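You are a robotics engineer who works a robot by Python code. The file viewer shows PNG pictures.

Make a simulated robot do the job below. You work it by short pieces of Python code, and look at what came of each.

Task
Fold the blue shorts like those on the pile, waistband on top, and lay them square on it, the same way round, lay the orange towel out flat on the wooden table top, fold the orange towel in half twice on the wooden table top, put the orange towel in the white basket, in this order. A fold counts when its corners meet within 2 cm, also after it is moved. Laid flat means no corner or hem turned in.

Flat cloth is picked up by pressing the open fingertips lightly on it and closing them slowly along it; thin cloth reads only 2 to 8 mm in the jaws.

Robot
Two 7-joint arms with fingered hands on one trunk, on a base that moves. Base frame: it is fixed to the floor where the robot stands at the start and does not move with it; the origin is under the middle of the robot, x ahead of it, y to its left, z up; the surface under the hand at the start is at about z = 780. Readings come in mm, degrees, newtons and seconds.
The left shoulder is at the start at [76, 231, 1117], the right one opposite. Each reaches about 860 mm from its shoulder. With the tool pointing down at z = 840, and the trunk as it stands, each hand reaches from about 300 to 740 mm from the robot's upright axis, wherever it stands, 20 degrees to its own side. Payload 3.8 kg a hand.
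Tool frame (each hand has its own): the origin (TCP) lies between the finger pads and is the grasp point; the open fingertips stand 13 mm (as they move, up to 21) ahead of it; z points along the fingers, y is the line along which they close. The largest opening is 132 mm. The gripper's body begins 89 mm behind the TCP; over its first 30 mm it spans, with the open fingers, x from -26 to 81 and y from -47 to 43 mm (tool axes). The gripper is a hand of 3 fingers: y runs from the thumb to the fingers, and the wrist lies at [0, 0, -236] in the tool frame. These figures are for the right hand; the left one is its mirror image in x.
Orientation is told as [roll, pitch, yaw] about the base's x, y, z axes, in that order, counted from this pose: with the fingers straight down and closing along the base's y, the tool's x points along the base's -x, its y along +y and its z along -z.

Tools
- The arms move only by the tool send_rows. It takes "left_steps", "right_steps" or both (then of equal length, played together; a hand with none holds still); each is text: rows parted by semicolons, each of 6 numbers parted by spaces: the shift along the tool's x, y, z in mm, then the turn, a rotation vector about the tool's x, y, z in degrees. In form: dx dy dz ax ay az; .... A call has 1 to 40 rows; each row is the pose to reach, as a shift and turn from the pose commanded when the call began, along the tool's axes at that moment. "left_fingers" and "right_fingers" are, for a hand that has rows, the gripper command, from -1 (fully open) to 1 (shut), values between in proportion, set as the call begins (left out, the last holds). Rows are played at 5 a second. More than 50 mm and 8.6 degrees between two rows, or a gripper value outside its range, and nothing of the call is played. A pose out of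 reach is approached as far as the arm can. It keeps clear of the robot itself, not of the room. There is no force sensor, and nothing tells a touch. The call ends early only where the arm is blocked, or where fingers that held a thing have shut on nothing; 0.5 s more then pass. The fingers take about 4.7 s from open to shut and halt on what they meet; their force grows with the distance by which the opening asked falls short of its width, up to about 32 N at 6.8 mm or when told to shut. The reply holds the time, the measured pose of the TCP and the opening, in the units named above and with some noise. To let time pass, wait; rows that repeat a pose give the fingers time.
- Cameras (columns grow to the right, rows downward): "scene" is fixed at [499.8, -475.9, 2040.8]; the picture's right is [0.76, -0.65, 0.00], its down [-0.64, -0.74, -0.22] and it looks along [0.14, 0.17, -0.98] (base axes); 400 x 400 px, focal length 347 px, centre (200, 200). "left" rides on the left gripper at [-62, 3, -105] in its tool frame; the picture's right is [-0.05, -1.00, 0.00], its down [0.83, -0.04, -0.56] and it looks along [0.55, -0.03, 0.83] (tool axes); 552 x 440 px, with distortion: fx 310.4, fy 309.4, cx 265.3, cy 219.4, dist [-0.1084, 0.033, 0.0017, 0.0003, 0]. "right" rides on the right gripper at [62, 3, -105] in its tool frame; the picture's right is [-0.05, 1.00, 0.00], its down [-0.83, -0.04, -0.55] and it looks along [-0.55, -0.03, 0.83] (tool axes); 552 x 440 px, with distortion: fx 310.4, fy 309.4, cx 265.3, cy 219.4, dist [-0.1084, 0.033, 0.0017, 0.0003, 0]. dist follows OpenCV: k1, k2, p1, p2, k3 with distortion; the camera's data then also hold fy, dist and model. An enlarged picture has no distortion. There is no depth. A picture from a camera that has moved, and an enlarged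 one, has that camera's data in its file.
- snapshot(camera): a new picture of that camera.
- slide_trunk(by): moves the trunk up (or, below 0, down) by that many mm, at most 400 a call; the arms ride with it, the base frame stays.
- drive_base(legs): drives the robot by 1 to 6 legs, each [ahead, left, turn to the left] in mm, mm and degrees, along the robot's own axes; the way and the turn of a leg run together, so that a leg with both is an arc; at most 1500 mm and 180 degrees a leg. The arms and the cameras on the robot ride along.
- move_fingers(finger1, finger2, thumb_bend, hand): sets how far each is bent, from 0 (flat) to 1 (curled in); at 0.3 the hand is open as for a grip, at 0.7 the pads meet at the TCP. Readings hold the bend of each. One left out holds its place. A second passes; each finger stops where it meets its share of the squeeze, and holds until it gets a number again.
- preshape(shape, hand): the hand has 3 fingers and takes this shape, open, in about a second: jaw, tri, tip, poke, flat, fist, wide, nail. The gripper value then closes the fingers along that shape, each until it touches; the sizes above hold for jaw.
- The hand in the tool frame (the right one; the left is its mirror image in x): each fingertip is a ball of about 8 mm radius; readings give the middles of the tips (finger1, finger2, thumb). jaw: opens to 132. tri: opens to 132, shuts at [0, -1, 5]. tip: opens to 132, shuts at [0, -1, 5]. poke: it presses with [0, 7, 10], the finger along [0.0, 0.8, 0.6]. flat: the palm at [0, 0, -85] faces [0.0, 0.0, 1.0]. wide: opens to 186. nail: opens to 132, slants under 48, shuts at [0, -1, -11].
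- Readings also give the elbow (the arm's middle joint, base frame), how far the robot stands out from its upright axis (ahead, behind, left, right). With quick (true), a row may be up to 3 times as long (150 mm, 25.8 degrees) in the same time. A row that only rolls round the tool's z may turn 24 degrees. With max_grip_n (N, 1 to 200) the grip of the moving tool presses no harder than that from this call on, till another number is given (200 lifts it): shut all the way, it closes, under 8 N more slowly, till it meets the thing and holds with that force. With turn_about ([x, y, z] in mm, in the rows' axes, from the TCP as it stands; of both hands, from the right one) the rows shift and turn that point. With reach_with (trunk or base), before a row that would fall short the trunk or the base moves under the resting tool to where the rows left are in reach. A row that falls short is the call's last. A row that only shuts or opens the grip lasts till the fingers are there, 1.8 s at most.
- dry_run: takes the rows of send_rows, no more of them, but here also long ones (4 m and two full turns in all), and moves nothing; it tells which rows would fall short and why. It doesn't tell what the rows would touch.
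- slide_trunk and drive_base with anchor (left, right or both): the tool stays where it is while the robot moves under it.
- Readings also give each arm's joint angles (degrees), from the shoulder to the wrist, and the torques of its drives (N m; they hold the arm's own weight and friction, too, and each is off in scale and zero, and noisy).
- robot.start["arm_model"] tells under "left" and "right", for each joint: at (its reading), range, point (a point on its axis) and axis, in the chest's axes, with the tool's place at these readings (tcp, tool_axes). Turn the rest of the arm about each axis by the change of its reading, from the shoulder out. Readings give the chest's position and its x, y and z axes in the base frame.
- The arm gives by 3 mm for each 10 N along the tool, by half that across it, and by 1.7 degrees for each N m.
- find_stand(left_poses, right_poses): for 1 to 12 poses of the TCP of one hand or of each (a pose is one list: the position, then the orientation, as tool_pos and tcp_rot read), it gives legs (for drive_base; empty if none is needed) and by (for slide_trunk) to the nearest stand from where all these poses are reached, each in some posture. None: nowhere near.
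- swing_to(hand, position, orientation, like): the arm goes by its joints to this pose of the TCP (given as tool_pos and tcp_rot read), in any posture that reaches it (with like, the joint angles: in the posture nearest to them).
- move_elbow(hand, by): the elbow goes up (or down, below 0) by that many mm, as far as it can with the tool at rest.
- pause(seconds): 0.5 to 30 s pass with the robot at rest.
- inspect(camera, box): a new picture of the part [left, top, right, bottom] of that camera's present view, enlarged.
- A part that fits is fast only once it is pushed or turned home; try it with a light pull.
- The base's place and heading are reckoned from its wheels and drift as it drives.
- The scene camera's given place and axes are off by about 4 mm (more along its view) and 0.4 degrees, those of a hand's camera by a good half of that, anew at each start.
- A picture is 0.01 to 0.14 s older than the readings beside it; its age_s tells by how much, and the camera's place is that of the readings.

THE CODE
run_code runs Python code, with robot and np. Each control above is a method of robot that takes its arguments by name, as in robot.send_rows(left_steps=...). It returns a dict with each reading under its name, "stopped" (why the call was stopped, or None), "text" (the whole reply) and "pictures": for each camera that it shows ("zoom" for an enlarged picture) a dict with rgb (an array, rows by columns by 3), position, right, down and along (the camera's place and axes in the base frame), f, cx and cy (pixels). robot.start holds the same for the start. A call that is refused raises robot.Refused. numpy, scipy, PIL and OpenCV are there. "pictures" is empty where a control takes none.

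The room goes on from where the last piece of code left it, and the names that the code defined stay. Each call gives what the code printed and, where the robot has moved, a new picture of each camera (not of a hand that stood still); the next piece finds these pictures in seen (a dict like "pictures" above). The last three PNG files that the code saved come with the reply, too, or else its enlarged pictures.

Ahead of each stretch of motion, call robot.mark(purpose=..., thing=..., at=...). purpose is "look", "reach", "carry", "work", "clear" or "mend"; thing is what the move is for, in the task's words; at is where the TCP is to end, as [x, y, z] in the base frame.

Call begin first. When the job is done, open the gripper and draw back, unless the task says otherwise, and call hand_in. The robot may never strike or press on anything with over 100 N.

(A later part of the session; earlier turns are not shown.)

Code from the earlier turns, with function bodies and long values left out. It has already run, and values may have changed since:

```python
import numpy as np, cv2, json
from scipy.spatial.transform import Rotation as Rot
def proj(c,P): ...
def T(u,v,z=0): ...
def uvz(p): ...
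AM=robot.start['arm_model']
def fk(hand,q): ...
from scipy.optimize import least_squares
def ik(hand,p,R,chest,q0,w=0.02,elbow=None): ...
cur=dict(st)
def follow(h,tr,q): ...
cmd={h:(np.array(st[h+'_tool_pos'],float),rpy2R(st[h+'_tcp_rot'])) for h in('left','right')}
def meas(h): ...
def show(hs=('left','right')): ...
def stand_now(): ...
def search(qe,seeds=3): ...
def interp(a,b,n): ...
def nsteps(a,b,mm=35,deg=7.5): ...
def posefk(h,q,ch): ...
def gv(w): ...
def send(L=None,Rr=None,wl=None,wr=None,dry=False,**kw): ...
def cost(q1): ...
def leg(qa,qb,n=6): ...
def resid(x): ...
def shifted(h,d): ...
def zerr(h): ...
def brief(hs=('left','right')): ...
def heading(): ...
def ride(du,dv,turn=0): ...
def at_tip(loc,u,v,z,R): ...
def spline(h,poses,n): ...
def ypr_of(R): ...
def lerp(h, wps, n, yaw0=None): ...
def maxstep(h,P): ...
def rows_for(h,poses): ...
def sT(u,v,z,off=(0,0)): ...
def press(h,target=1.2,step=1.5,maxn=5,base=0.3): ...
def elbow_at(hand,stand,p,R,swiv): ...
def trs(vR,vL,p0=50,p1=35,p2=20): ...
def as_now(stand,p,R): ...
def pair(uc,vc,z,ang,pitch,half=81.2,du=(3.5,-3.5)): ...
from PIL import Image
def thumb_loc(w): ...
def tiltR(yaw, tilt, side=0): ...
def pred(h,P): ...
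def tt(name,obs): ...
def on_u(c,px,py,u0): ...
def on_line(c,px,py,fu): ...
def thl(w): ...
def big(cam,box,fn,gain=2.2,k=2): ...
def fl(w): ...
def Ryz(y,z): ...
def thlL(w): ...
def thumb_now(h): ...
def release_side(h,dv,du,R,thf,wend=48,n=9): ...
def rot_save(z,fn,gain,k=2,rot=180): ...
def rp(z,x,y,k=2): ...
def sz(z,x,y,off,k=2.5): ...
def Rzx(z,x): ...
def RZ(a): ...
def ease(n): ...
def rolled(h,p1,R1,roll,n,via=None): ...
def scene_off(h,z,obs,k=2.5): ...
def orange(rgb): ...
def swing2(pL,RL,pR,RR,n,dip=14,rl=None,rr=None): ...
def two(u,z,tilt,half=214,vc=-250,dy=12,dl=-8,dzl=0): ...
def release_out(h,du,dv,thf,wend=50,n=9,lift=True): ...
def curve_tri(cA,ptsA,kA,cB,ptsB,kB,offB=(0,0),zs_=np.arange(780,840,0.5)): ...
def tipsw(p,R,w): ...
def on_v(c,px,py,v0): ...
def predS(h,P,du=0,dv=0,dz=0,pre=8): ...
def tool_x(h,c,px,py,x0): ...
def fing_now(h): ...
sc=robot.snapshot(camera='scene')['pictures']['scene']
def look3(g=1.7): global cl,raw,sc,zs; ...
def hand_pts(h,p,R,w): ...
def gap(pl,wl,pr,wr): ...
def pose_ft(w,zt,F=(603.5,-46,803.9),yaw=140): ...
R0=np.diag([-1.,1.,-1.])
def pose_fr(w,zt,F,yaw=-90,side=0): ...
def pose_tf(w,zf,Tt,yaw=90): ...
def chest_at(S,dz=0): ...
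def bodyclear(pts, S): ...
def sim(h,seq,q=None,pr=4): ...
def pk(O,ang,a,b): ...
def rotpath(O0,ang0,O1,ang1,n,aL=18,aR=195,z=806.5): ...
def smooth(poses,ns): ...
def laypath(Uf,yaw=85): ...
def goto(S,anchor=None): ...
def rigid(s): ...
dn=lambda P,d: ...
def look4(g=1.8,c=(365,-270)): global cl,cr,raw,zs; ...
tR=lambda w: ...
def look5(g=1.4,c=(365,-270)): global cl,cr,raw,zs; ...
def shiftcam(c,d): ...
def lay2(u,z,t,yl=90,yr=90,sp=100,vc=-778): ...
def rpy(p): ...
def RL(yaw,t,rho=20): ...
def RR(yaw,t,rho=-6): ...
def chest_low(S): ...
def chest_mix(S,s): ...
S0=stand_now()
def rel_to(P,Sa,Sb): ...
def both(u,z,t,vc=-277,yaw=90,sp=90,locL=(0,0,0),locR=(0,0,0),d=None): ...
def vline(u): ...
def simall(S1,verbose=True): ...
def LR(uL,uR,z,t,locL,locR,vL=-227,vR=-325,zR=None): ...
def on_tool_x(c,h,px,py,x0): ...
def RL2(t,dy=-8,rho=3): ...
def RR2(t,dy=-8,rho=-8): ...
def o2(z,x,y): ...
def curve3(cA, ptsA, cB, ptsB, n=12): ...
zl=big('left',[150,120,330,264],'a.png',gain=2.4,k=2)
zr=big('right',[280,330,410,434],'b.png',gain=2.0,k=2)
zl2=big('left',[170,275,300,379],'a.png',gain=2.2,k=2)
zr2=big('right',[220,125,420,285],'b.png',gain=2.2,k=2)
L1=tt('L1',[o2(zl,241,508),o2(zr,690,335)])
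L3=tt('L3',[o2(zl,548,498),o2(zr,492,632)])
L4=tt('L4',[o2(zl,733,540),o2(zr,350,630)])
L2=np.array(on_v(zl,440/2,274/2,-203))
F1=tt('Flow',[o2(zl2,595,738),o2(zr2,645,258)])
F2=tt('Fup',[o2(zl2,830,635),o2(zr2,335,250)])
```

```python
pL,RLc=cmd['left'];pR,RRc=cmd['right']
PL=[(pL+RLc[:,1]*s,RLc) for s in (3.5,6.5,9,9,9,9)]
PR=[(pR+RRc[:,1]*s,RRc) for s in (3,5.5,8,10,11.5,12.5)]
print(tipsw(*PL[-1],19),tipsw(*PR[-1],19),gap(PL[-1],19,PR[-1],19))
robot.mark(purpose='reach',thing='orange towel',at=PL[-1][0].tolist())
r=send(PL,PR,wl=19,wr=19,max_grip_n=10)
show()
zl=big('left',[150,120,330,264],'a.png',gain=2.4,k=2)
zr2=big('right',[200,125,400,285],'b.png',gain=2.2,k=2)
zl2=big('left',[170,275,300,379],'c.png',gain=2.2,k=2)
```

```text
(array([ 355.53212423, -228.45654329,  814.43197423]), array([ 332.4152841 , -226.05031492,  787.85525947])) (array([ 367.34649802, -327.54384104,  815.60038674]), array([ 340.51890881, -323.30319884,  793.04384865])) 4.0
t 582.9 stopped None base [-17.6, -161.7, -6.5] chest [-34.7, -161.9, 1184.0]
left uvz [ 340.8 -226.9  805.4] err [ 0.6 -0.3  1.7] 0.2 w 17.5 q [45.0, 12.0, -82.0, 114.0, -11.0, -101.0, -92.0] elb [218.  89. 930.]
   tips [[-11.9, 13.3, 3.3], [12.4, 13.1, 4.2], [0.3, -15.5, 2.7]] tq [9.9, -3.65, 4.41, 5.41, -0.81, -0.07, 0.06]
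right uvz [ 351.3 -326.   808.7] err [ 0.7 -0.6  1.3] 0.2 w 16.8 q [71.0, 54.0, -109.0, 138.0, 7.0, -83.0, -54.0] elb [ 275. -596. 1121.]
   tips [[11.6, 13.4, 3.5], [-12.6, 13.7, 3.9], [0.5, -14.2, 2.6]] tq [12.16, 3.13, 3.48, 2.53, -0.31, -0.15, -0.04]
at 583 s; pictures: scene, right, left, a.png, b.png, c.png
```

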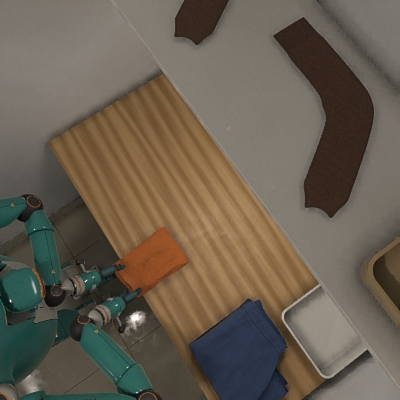

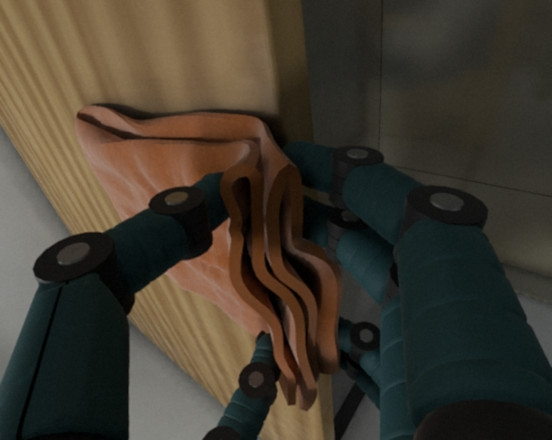

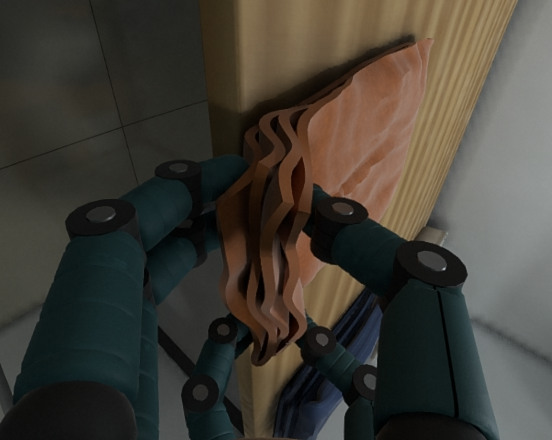

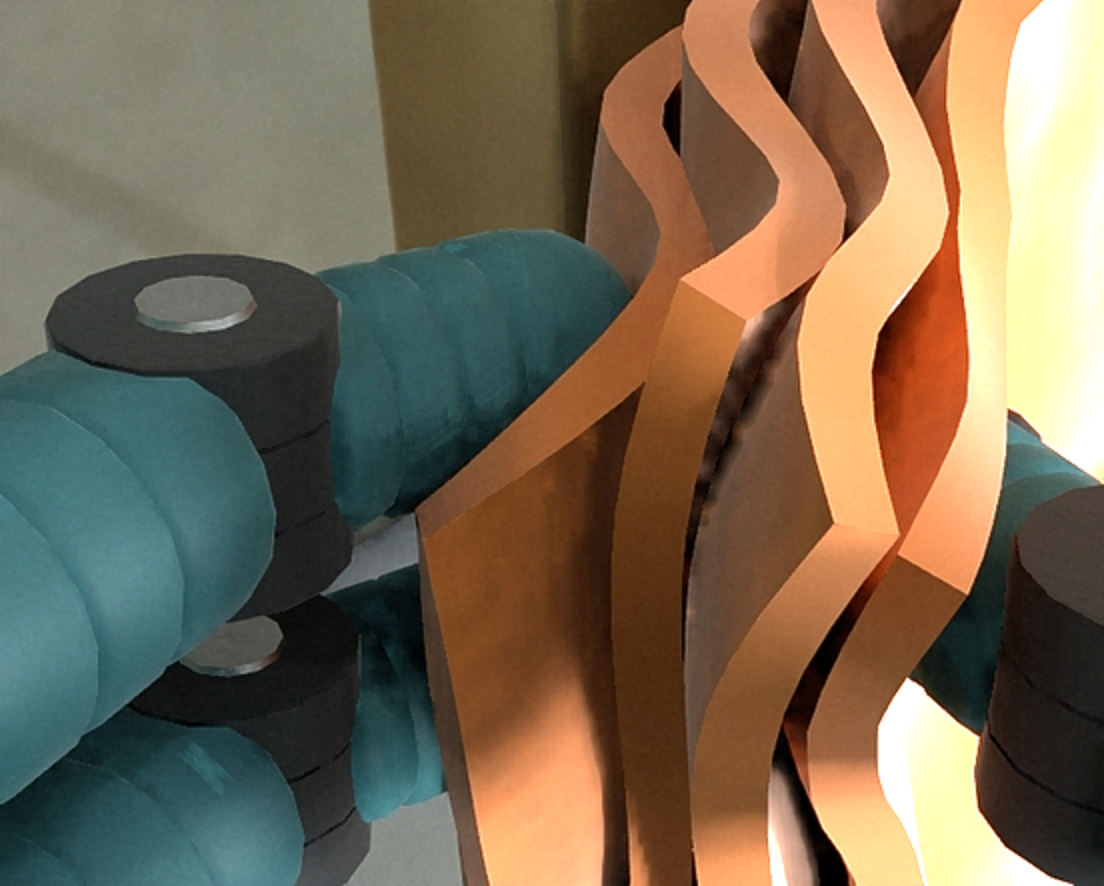

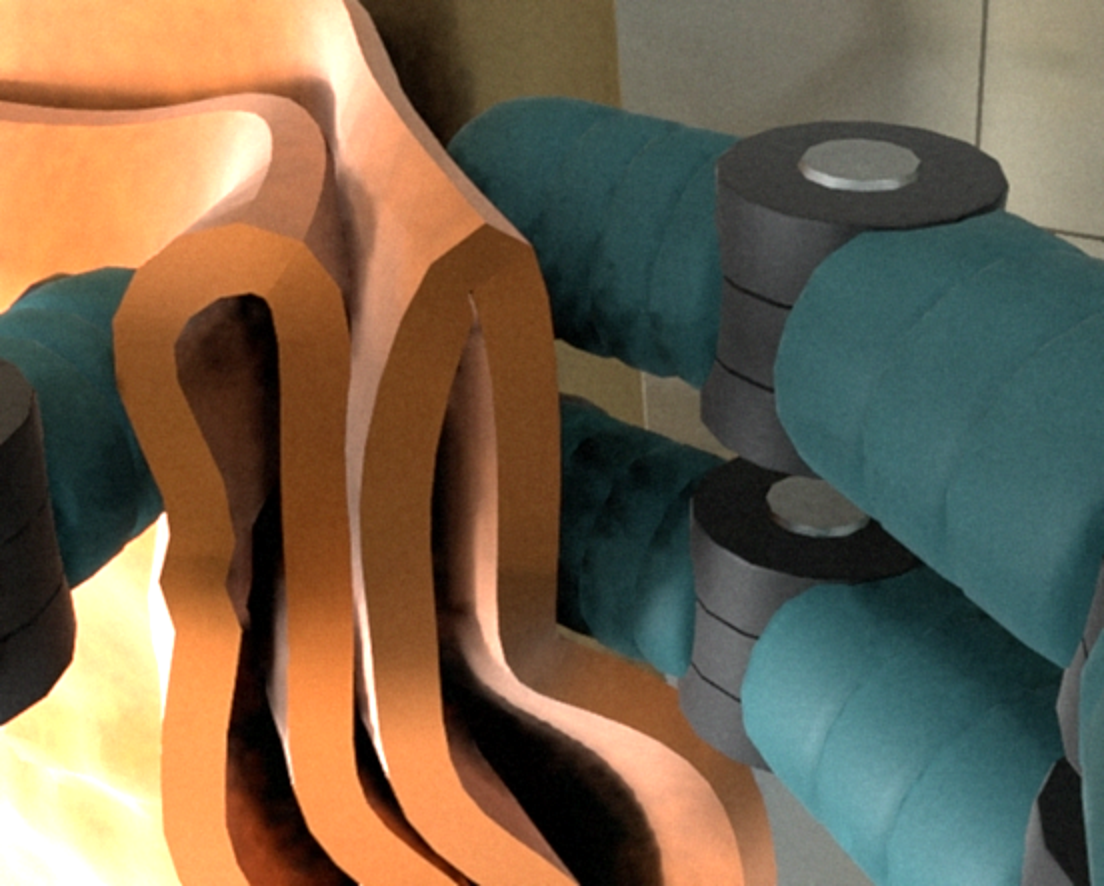

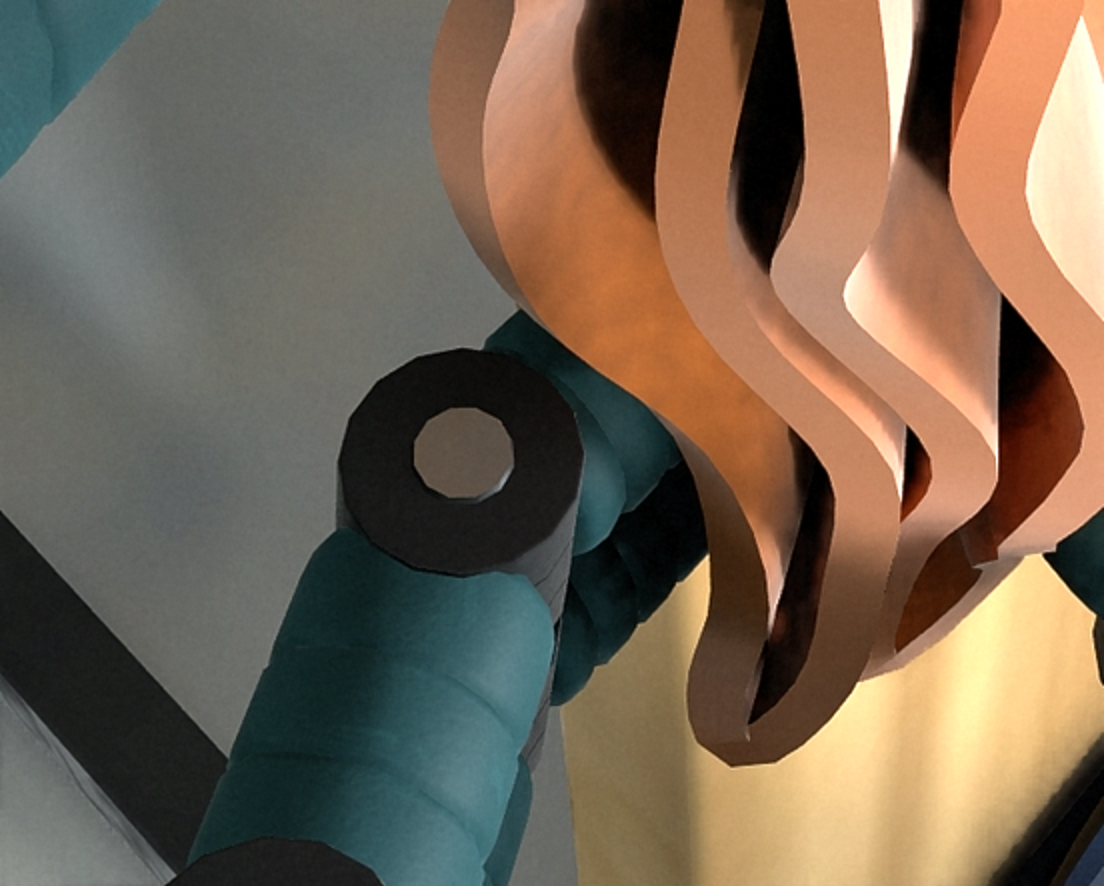

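```python
zr=big('right',[250,330,380,434],'a.png',gain=2.0,k=2)
look5(c=(350,-270));zr=big('right',[250,330,380,434],'a.png',gain=2.0,k=2)
```

```text
at 583 s; pictures: b.png, c.png, a.png
```

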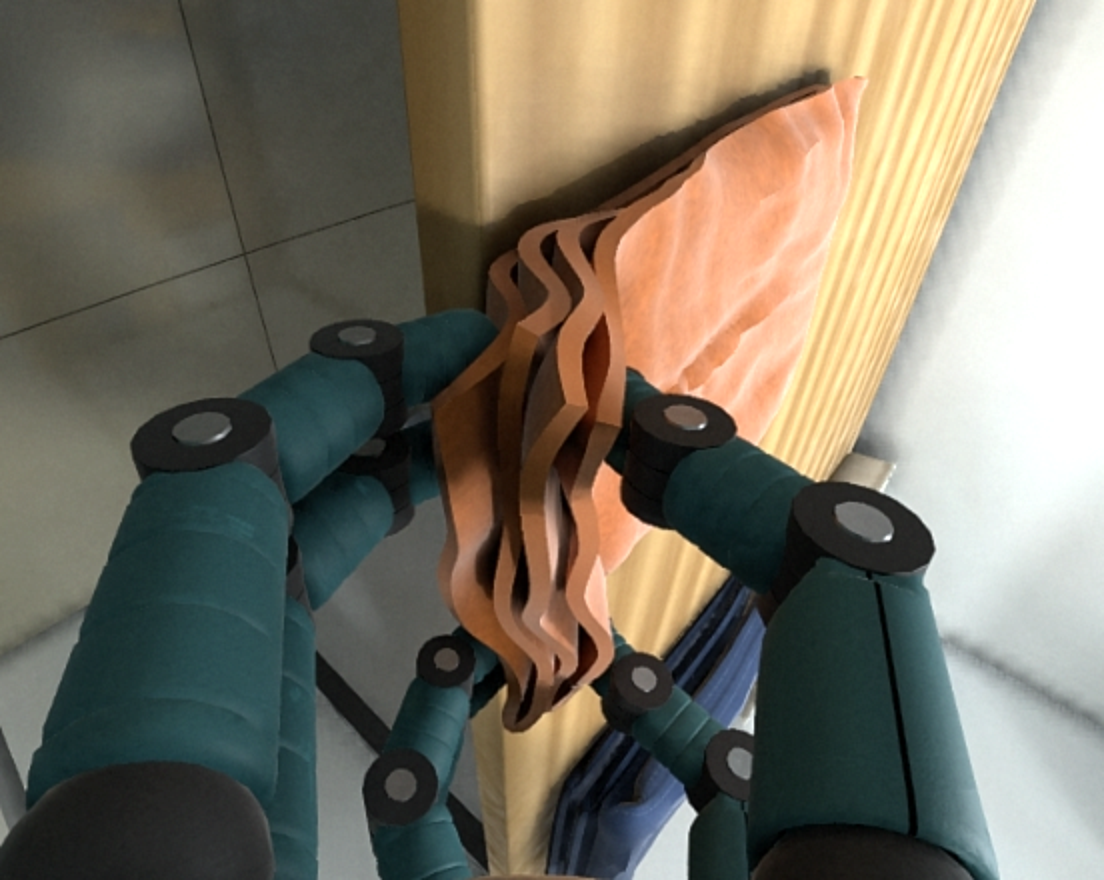

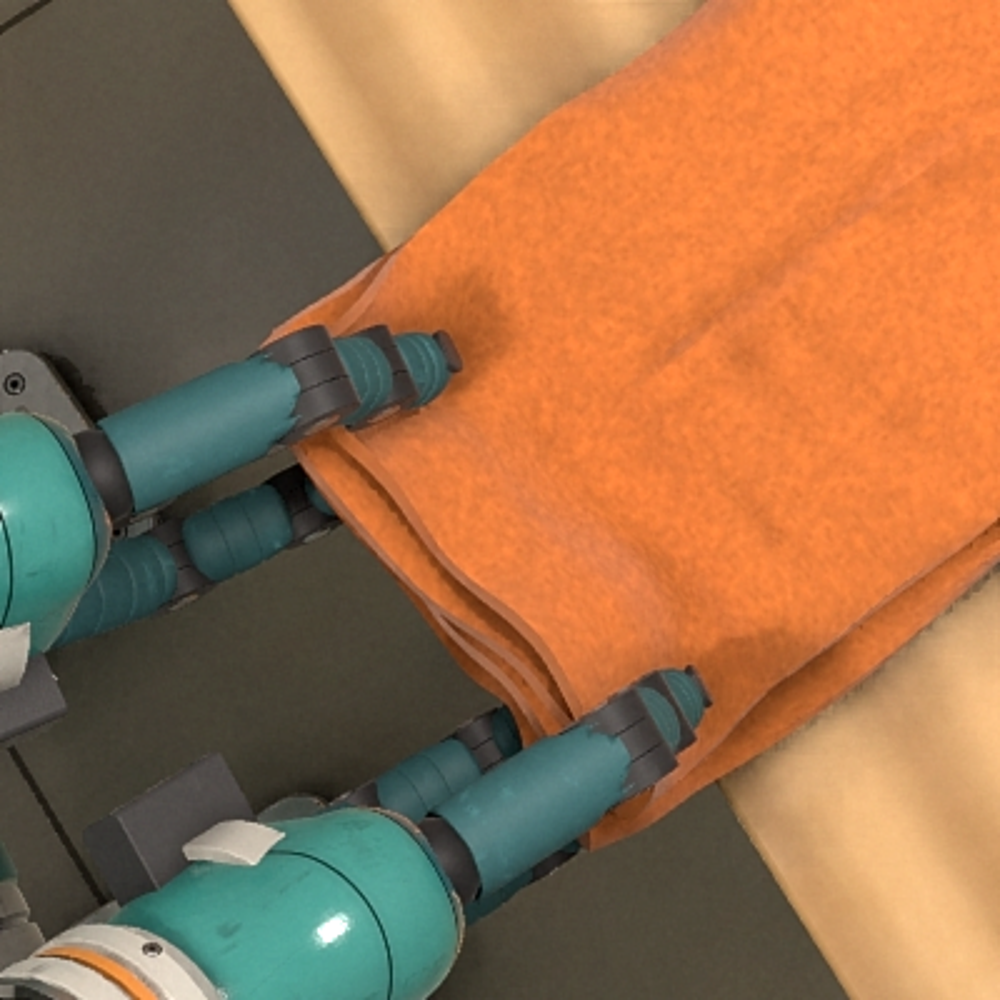

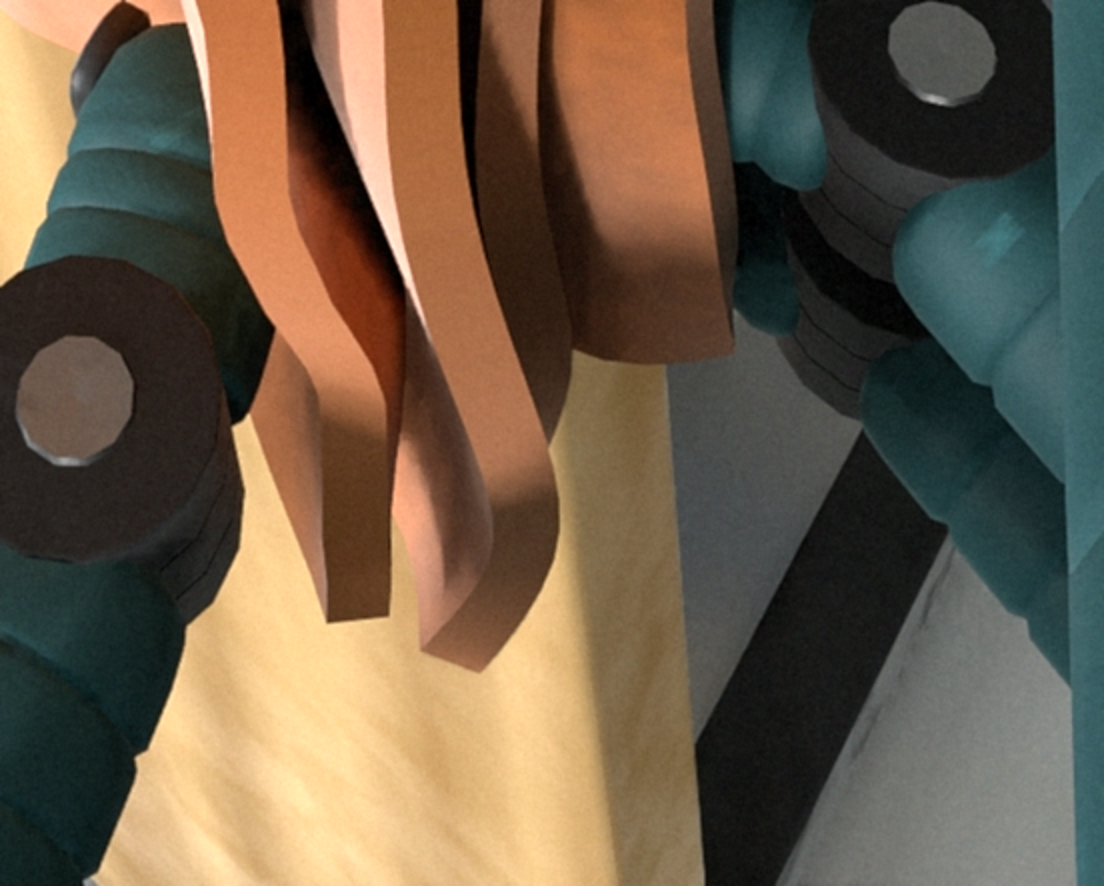

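```python
L1=tt('L1',[o2(zl,421,525),o2(zr,732,352)])
L3=tt('L3',[o2(zl,866,529),o2(zr,452,661)])
L4=tt('L4',[o2(zl,934,575),o2(zr,358,620)])
L2=np.array(on_v(zl,714/2,300/2,-204))
F1=tt('Flow',[o2(zl2,748,750),o2(zr2,482,258)])
F2=tt('Fup',[o2(zl2,890,660),o2(zr2,245,258)])
for h,S in (('left',(('L1',L1),('L2',L2),('L3',L3),('L4',L4))),('right',(('F1',F1),('F2',F2)))):
    p,R=meas(h)
    for n,P in S: print(h,n,(R.T@(T(*P)-p)).round(1))
print(uvz(cmd['left'][0]),uvz(cmd['right'][0]),np.linalg.norm(cmd['left'][0]-cmd['right'][0]))
print(S0,stand_now(),cur['trunk travel left (down, up)'])
```

```text
L1 [ 320.5 -216.5  804.6] [2.5 2.5]
L3 [ 328.1 -208.9  830.1] [2.8 2.8]
L4 [ 333.  -213.8  832.2] [3.7 3.7]
Flow [ 332.8 -345.7  810. ] [3.5 3.5]
Fup [ 345.9 -346.   814.7] [4.9 4.9]
left L1 [ -8.   14.6 -15.5]
left L2 [-21.4   1.4 -15.2]
left L3 [-15.8  -9.  -27.6]
left L4 [-11.5 -14.1 -24.9]
right F1 [ 20.3  11.3 -13.7]
right F2 [19.4 -1.9 -9. ]
[ 340.2104618  -226.56414712  803.69859185] [ 350.54661625 -325.38709722  807.43629288] 99.43229839466316
(np.float64(0.8294153277393683), np.float64(-162.75230281078703), 0.0) (np.float64(0.818095006362575), np.float64(-162.65294562521933), 0.0) [-482.0, -1.0]
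at 583 s; pictures: none, as the robot has not moved
```

```python
def both2(u,z,t,vc=-276,yaw=90,sp=98,locL=(0,0,0),locR=(0,0,0),dyL=-5,dyR=-8,du=-1.5,rhoL=2,rhoR=-8):
    a=np.radians(yaw-90);e=np.array([-np.sin(a),np.cos(a)])*sp/2;f=np.array([np.cos(a),np.sin(a)])*du
    return at_tip(locL,u+e[0]+f[0],vc+e[1]+f[1],z,RL(yaw+dyL,t,rhoL)),at_tip(locR,u-e[0]-f[0],vc-e[1]-f[1],z,RR(yaw+dyR,t,rhoR))
def vline2(u,yaw=83): return -760-(u-780)*np.tan(np.radians(90-yaw))
def simall2(S1,yaw=83,dyR=-8,dyL=-5,verbose=True,far=945,tf=52):
    keys=[both2(365,835,42),both2(410,890,40),both2(500,1000,42),both2(580,1100,48)]
    over=both2(far,1100,tf,vc=vline2(far,yaw),yaw=yaw,dyR=dyR,dyL=dyL)
    ext=tuple(rel_to(p,S1,S0) for p in over)
    lay=[both2(u,z,t,vc=vline2(u,yaw),yaw=yaw,dyR=dyR,dyL=dyL) for u,z,t in [(far,1000,tf),(900,945,36),(855,875,24),(800,802,10)]]
    for i,h in enumerate(('left','right')):
        P=spline(h,[k[i] for k in keys],[4,4,8,8])
        tr=[(chest_at(S0),p,R) for p,R in P]
        tr+=[(chest_mix(S0,s),)+P[-1] for s in np.linspace(0.25,1,4)]
        tr+=[(chest_low(S0),p,R) for p,R in smooth([P[-1],ext[i]],[10])[1:]]
        n0=len(tr)
        tr+=[(chest_low(S1),p,R) for p,R in smooth([over[i]]+[k[i] for k in lay],[3,3,3,3])]
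        o=follow(h,tr,np.array(cur[h+'_joint angles'],float))
        for j in ([7,15,23,27,32,n0-1] if verbose else [])+[n0,n0+3,n0+6,n0+9,n0+12]:
            q,e,pts=o[j];print(h,j,uvz(tr[j][1]).round(),q.round(),round(e,1),'elb',uvz(pts[3]).round(),'wr',uvz(pts[5]).round(),round(bodyclear(pts,S0 if j<n0 else S1)))
print(np.array(AM['left']['range']).round().tolist());print(np.array(AM['right']['range']).round().tolist())
simall2((205,-420,-20))
print(robot.start['chest position'],robot.start['chest axes'],cur['chest position'],cur['chest axes'],cur['stands out'],robot.start['stands out'])
```

```text
[[-66.0, 170.0], [-23.0, 147.0], [-147.0, 147.0], [2.0, 144.0], [-164.0, 164.0], [-115.0, 115.0], [-172.0, 172.0]]
[[-66.0, 170.0], [-23.0, 147.0], [-147.0, 147.0], [2.0, 144.0], [-164.0, 164.0], [-115.0, 115.0], [-172.0, 172.0]]
left 7 [ 408. -227.  890.] [  54.   13.  -63.  114.   11. -106. -104.] 0.0 elb [265.  78. 975.] wr [ 258. -206. 1071.] 143
left 15 [ 498. -227. 1000.] [  68.   13.  -48.  105.   21. -105. -113.] 0.0 elb [ 312.   62. 1045.] wr [ 342. -205. 1176.] 219
left 23 [ 578. -227. 1100.] [  80.   14.  -41.   92.   25.  -99. -121.] 0.0 elb [ 338.   50. 1114.] wr [ 404. -203. 1258.] 261
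left 27 [ 578. -227. 1100.] [ 109.   22.  -39.   98.   36. -112. -116.] 0.0 elb [ 405.   43. 1089.] wr [ 404. -203. 1258.] 289
left 32 [ 693. -214. 1100.] [ 113.   21.  -42.   73.   31.  -96. -123.] 0.0 elb [ 404.   29. 1109.] wr [ 512. -211. 1252.] 321
left 37 [ 807. -201. 1100.] [ 130.    5.  -45.   11.   32.  -64. -136.] 3.4 elb [ 361.  -79. 1179.] wr [ 618. -216. 1244.] 252
left 38 [ 949. -731. 1100.] [ 130.    5.  -47.   11.   34.  -64. -136.] 3.4 elb [ 572. -464. 1179.] wr [ 767. -682. 1244.] 252
left 41 [ 949. -731. 1000.] [ 116.   10.  -51.   31.   29.  -66. -124.] 0.0 elb [ 613. -433. 1104.] wr [ 769. -685. 1145.] 288
left 44 [ 904. -726.  945.] [ 115.    7.  -46.   27.   37.  -74. -130.] 0.0 elb [ 604. -443. 1100.] wr [ 770. -689. 1136.] 281
left 47 [ 859. -720.  875.] [ 111.    5.  -44.   27.   41.  -79. -131.] 0.0 elb [ 601. -444. 1072.] wr [ 767. -692. 1091.] 277
left 50 [ 804. -714.  802.] [ 110.   -2.  -40.   13.   47.  -79. -137.] 0.1 elb [ 576. -468. 1063.] wr [ 766. -697. 1035.] 256
right 7 [ 412. -325.  890.] [  84.   61. -102.  139.   24.  -76.  -61.] 0.0 elb [ 278. -606. 1198.] wr [ 258. -337. 1069.] 179
right 15 [ 501. -325. 1000.] [ 99.  67. -95. 129.  47. -66. -77.] 0.0 elb [ 265. -607. 1275.] wr [ 342. -336. 1174.] 256
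right 23 [ 582. -325. 1100.] [108.  66. -91. 114.  57. -63. -91.] 0.0 elb [ 264. -592. 1312.] wr [ 405. -333. 1257.] 305
right 27 [ 582. -325. 1100.] [131.  77. -79. 120.  70. -77. -98.] 0.0 elb [ 292. -609. 1232.] wr [ 405. -333. 1257.] 313
right 32 [ 707. -310. 1100.] [ 126.   66.  -81.   93.   70.  -62. -118.] 0.0 elb [ 336. -567. 1213.] wr [ 527. -339. 1250.] 374
right 37 [ 832. -296. 1100.] [ 123.   46.  -77.   50.   82.  -51. -153.] 0.0 elb [ 388. -472. 1184.] wr [ 651. -344. 1244.] 358
right 38 [ 941. -829. 1100.] [ 123.   46.  -77.   50.   82.  -51. -153.] 0.0 elb [ 463. -843. 1184.] wr [ 754. -813. 1244.] 358
right 41 [ 941. -829. 1000.] [ 114.   47.  -80.   58.   74.  -42. -143.] 0.0 elb [ 459. -862. 1139.] wr [ 754. -813. 1144.] 370
right 44 [ 896. -824.  945.] [ 113.   47.  -79.   57.   85.  -55. -150.] 0.0 elb [ 458. -864. 1132.] wr [ 754. -820. 1134.] 371
right 47 [ 851. -818.  875.] [ 109.   48.  -80.   58.   90.  -61. -151.] 0.0 elb [ 455. -870. 1110.] wr [ 750. -825. 1089.] 375
right 50 [ 796. -811.  802.] [ 104.   46.  -81.   56.   96.  -68. -153.] 0.0 elb [ 455. -870. 1081.] wr [ 748. -833. 1032.] 374
[35.6, 0.0, 1094.2] [[0.9092, 0.0, -0.4164], [0.0, 1.0, 0.0], [0.4164, 0.0, 0.9092]] [-34.7, -161.9, 1184.0] [[0.9869, -0.1119, -0.1164], [0.1126, 0.9936, 0.0], [0.1157, -0.0131, 0.9932]] [370.0, 280.0, 320.0, 510.0] [570.0, 280.0, 310.0, 570.0]
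at 583 s; pictures: none, as the robot has not moved
```

```python
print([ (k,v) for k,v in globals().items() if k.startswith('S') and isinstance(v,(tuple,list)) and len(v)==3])
lay=[both2(u,z,t,vc=vline2(u,83),yaw=83) for u,z,t in [(945,1100,52),(945,1000,52),(900,945,36),(855,875,24),(800,802,10)]]
def R2rpy(R):
    return Rot.from_matrix(R@R0.T).as_euler('xyz',degrees=True)
print(R2rpy(meas('left')[1]),cur['left_tcp_rot'])
r=robot.find_stand(left_poses=[list(map(float,np.r_[p[0][0],R2rpy(p[0][1])])) for p in lay],right_poses=[list(map(float,np.r_[p[1][0],R2rpy(p[1][1])])) for p in lay])
print(r['text'][:800])
z=big('scene',[0,150,250,400],'a.png',gain=1.7,k=2.5)
z=big('scene',[170,230,400,400],'b.png',gain=1.5,k=2.5)
```

```text
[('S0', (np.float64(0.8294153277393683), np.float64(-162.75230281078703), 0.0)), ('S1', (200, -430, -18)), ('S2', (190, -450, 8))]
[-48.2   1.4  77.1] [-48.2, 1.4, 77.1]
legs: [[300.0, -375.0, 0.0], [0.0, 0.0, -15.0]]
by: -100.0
at 583 s; pictures: scene, a.png, b.png
```

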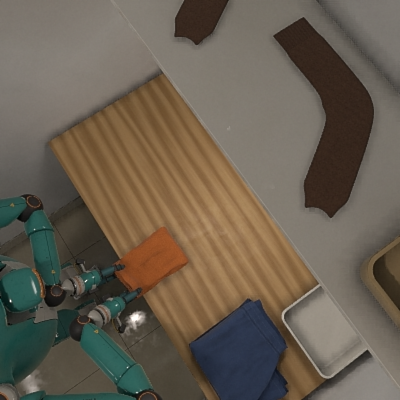

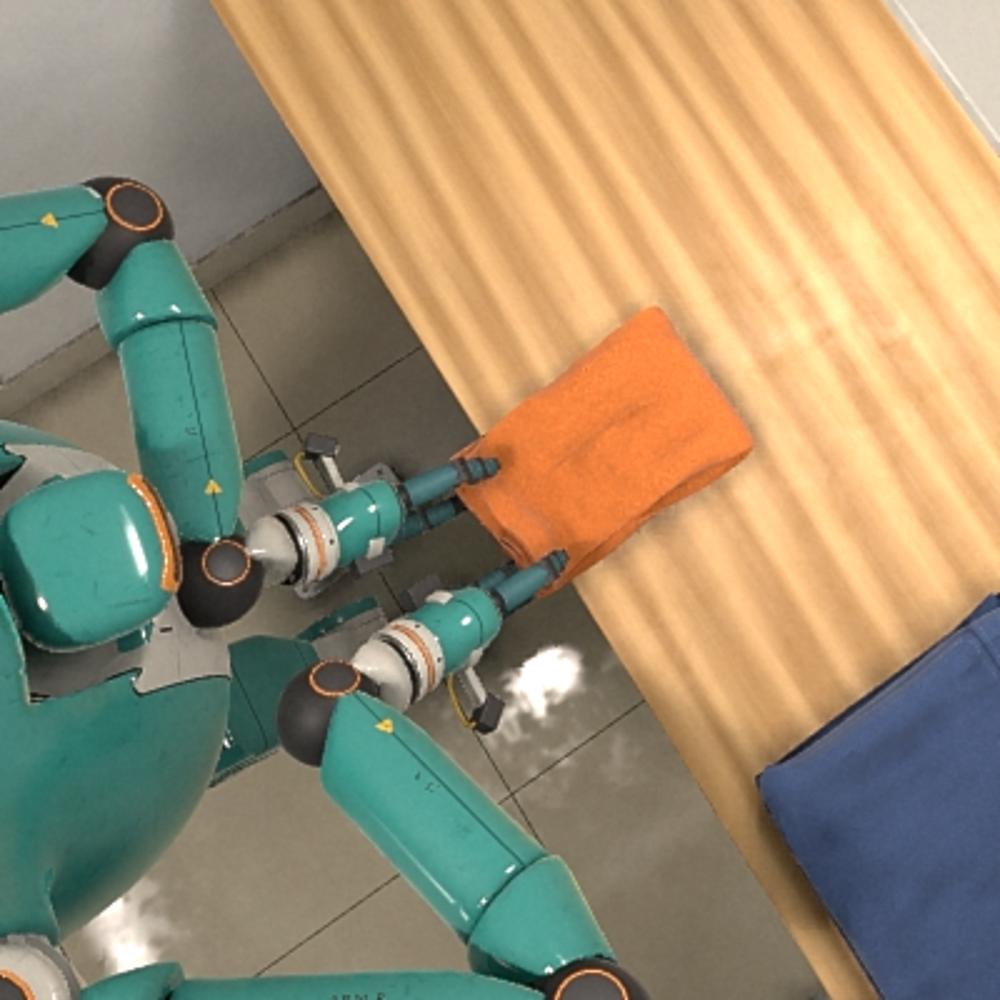

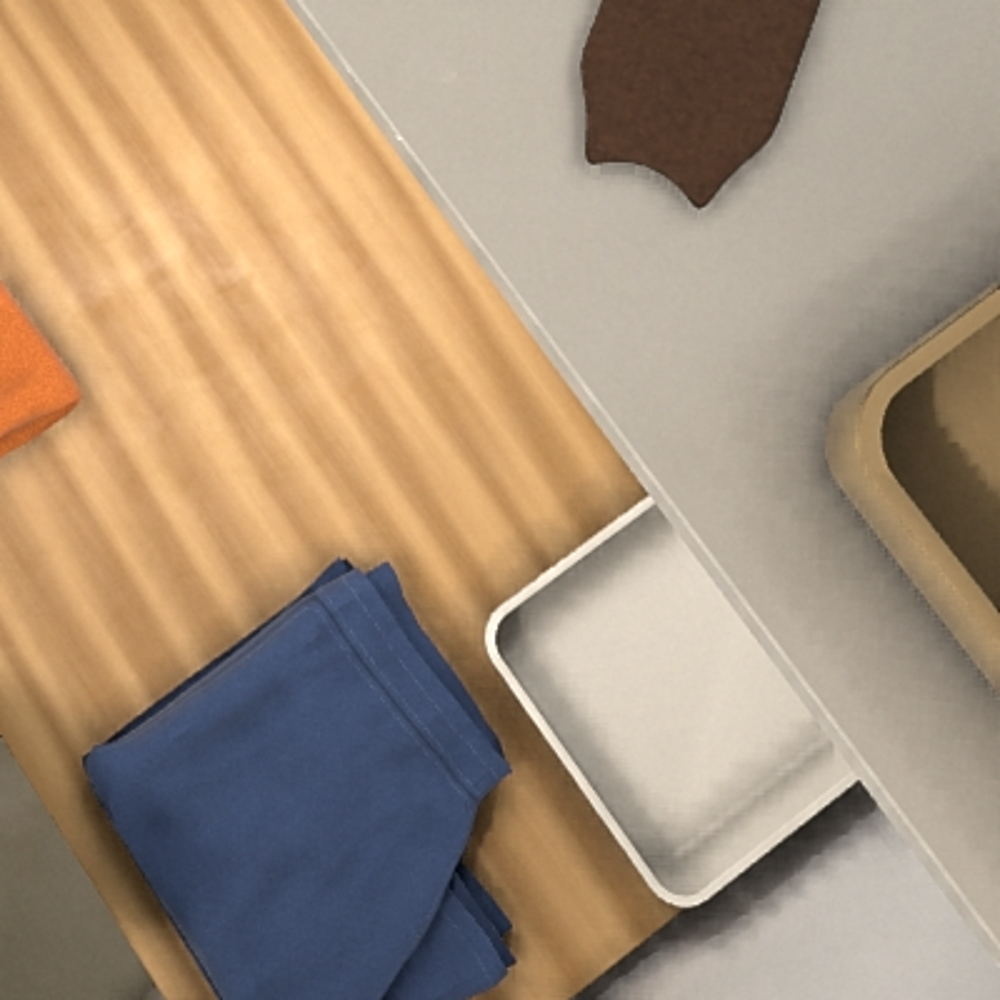

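```python
def ik_e(hand,p,R,chest,q0,q2):
    lo,hi=np.array(AM[hand]['range']).T
    cp,C=chest; pc=C.T@(np.asarray(p)-cp);Rc=C.T@R
    def f(q):
        a,b,pts=fk(hand,q)
        return np.concatenate([a-pc,Rot.from_matrix(b@Rc.T).as_rotvec()*300,[(q[1]-q2)*2]])
    s=least_squares(f,np.clip(q0,lo+4,hi-4),bounds=(lo+3,hi-3),max_nfev=80)
    a,b,pts=fk(hand,s.x)
    return s.x,float(np.linalg.norm(s.fun[:6])),pts@C.T+cp
for S in [(205,-420,-20),(205,-460,-20),(205,-450,-26),(200,-420,-30),(205,-490,-14)]:
    print(S)
    lay=[both2(u,z,t,vc=vline2(u,83),yaw=83) for u,z,t in [(960,1090,52),(960,1000,52),(800,802,10)]]
    for k in lay:
        q,e,pts=ik('left',*k[0],chest_low(S),np.array([115,8,-46,35,35,-72,-128.]),w=0.03)
        s='  L q4 %d e %.1f |'%(q[3],e)
        for q2 in (50,40,30):
            q,e,pts=ik_e('right',*k[1],chest_low(S),np.array([110,45,-78,58,85,-55,-150.]),q2)
            s+=' R q%s e%.1f elb %s'%(q[[1,3,4,5,6]].round().astype(int).tolist(),e,uvz(pts[3]).round().astype(int).tolist())
        print(s)
```

```text
(205, -420, -20)
  L q4 10 e 11.0 | R q[45, 47, 93, -44, -154] e6.8 elb [465, -833, 1196] R q[40, 42, 71, -55, -159] e0.0 elb [481, -825, 1154] R q[30, 42, 39, -67, -168] e0.0 elb [498, -799, 1108]
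  L q4 11 e 1.2 | R q[46, 53, 83, -37, -146] e5.2 elb [466, -848, 1154] R q[40, 50, 61, -51, -154] e0.0 elb [475, -842, 1094] R q[30, 49, 38, -61, -165] e0.0 elb [486, -813, 1046]
  L q4 13 e 0.2 | R q[47, 58, 103, -63, -153] e3.3 elb [455, -871, 1099] R q[40, 56, 71, -82, -155] e0.0 elb [450, -860, 1018] R q[30, 56, 47, -94, -162] e0.0 elb [455, -827, 973]
(205, -460, -20)
  L q4 35 e 0.0 | R q[44, 52, 87, -45, -145] e7.4 elb [468, -867, 1201] R q[40, 48, 72, -54, -150] e0.0 elb [482, -860, 1164] R q[30, 47, 42, -68, -160] e0.0 elb [499, -836, 1106]
  L q4 44 e 0.0 | R q[44, 58, 76, -39, -136] e6.2 elb [470, -881, 1158] R q[40, 54, 61, -50, -144] e0.0 elb [479, -876, 1107] R q[30, 54, 39, -62, -156] e0.0 elb [488, -849, 1047]
  L q4 45 e 0.0 | R q[46, 63, 100, -62, -146] e4.5 elb [460, -904, 1102] R q[40, 61, 74, -80, -148] e0.0 elb [456, -896, 1027] R q[30, 60, 51, -93, -155] e0.0 elb [456, -864, 973]
(205, -450, -26)
  L q4 48 e 0.0 | R q[36, 45, 92, -42, -151] e20.5 elb [450, -844, 1195] R q[33, 39, 95, -43, -155] e12.6 elb [459, -829, 1192] R q[28, 31, 99, -45, -161] e3.9 elb [469, -807, 1188]
  L q4 54 e 0.0 | R q[36, 50, 82, -36, -144] e17.8 elb [453, -857, 1152] R q[33, 45, 85, -37, -147] e9.7 elb [461, -844, 1150] R q[30, 38, 90, -37, -153] e0.7 elb [469, -827, 1146]
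  L q4 55 e 0.0 | R q[38, 56, 102, -63, -151] e14.8 elb [441, -882, 1097] R q[35, 51, 103, -64, -154] e6.5 elb [449, -870, 1093] R q[30, 47, 78, -77, -156] e0.0 elb [450, -858, 1041]
(200, -420, -30)
  L q4 43 e 0.0 | R q[30, 37, 99, -40, -161] e35.3 elb [433, -806, 1187] R q[27, 31, 102, -41, -165] e29.1 elb [441, -791, 1183] R q[24, 24, 104, -43, -169] e23.8 elb [450, -773, 1178]
  L q4 50 e 0.0 | R q[30, 41, 91, -34, -155] e30.8 elb [436, -818, 1144] R q[27, 36, 95, -34, -159] e23.9 elb [444, -804, 1141] R q[23, 28, 99, -35, -165] e17.1 elb [452, -785, 1136]
  L q4 51 e 0.0 | R q[33, 48, 104, -63, -159] e25.4 elb [423, -844, 1091] R q[30, 42, 106, -64, -162] e17.7 elb [432, -830, 1087] R q[26, 35, 107, -66, -166] e9.6 elb [442, -811, 1082]
(205, -490, -14)
  L q4 31 e 0.0 | R q[50, 62, 66, -59, -139] e0.0 elb [495, -911, 1162] R q[40, 62, 44, -72, -150] e0.0 elb [514, -888, 1095] R q[30, 61, 28, -79, -160] e0.0 elb [528, -852, 1061]
  L q4 41 e 0.0 | R q[50, 68, 57, -53, -132] e0.0 elb [492, -924, 1113] R q[40, 67, 40, -66, -145] e0.0 elb [501, -901, 1042] R q[30, 67, 27, -72, -156] e0.0 elb [510, -865, 1003]
  L q4 43 e 0.0 | R q[50, 73, 78, -77, -138] e0.0 elb [470, -944, 1039] R q[40, 72, 59, -92, -144] e0.0 elb [467, -917, 972] R q[30, 72, 43, -101, -152] e0.0 elb [469, -879, 934]
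at 583 s; pictures: none, as the robot has not moved
```

```python
keys=[both2(358,826,43),both2(410,890,41),both2(500,1000,44),both2(600,1100,50)]
PL=[cmd['left']]+spline('left',[k[0] for k in keys],[3,4,6,7]);PR=[cmd['right']]+spline('right',[k[1] for k in keys],[3,4,6,7])
print([round(float(np.linalg.norm(a[0]-b[0])),1) for a,b in zip(PL,PR)])
print([gap(a,14,b,14) for a,b in list(zip(PL,PR))[::4]])
r=send(PL,PR,dry=True)
if 'every row is in reach' in r['text']:
    robot.mark(purpose='carry',thing='orange towel',at=PL[-1][0].tolist())
    r=send(PL,PR,wl=12.5,wr=12.5,max_grip_n=10)
    show()
    cl=robot.snapshot(camera='left')['pictures']['left'];cr=robot.snapshot(camera='right')['pictures']['right']
    Image.fromarray(np.clip(cr['rgb']*1.4,0,255).astype(np.uint8)).resize((1104,880),Image.BICUBIC).save('a.png')
    Image.fromarray(np.clip(cl['rgb']*1.6,0,255).astype(np.uint8)).resize((1104,880),Image.BICUBIC).save('b.png')
    x,y=proj(sc,T(610,-276,1020));zs=big('scene',[x-50,y-50,x+50,y+50],'c.png',gain=1.5,k=2.5)
```

```text
[99.4, 98.9, 98.5, 98.0, 97.8, 97.9, 98.0, 98.0, 98.0, 98.0, 98.0, 98.0, 98.0, 98.0, 98.0, 98.0, 98.0, 98.0, 98.0, 98.0, 98.0]
[np.float64(4.0), np.float64(-14.6), np.float64(-13.8), np.float64(-14.0), np.float64(-14.3), np.float64(-14.6)]
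every row is in reach
left fingertips at the last pose, as now bent (base frame): [[567.0, -281.0, 1088.0], [561.0, -305.0, 1088.0], [582.0, -297.0, 1111.0]]
right fingertips at the last pose, as now bent (base frame): [[554.0, -401.0, 1086.0], [557.0, -378.0, 1088.0], [574.0, -394.0, 1112.0]]
t 588.2 stopped None base [-17.6, -161.7, -6.5] chest [-34.0, -162.0, 1183.6]
left uvz [ 598.6 -227.  1101.6] err [0.1 0.  1.6] 0.2 w 10.5 q [80.0, 15.0, -42.0, 89.0, 23.0, -96.0, -122.0] elb [ 339.   50. 1116.]
   tips [[-12.0, 12.2, 5.5], [12.0, 13.8, 5.2], [-0.5, -17.2, 5.6]] tq [16.72, 2.72, 5.55, 3.76, -0.87, 0.41, 0.1]
right uvz [ 601.5 -325.6 1102.2] err [ 0.  -0.6  2.2] 0.2 w 10.9 q [108.0, 65.0, -93.0, 111.0, 55.0, -61.0, -91.0] elb [ 270. -585. 1310.]
   tips [[12.0, 13.9, 5.0], [-11.8, 14.5, 5.7], [0.3, -16.2, 5.0]] tq [17.38, 2.75, 6.09, -1.96, -0.5, 0.12, -0.02]
at 589 s; pictures: scene, right, left, a.png, b.png, c.png
```

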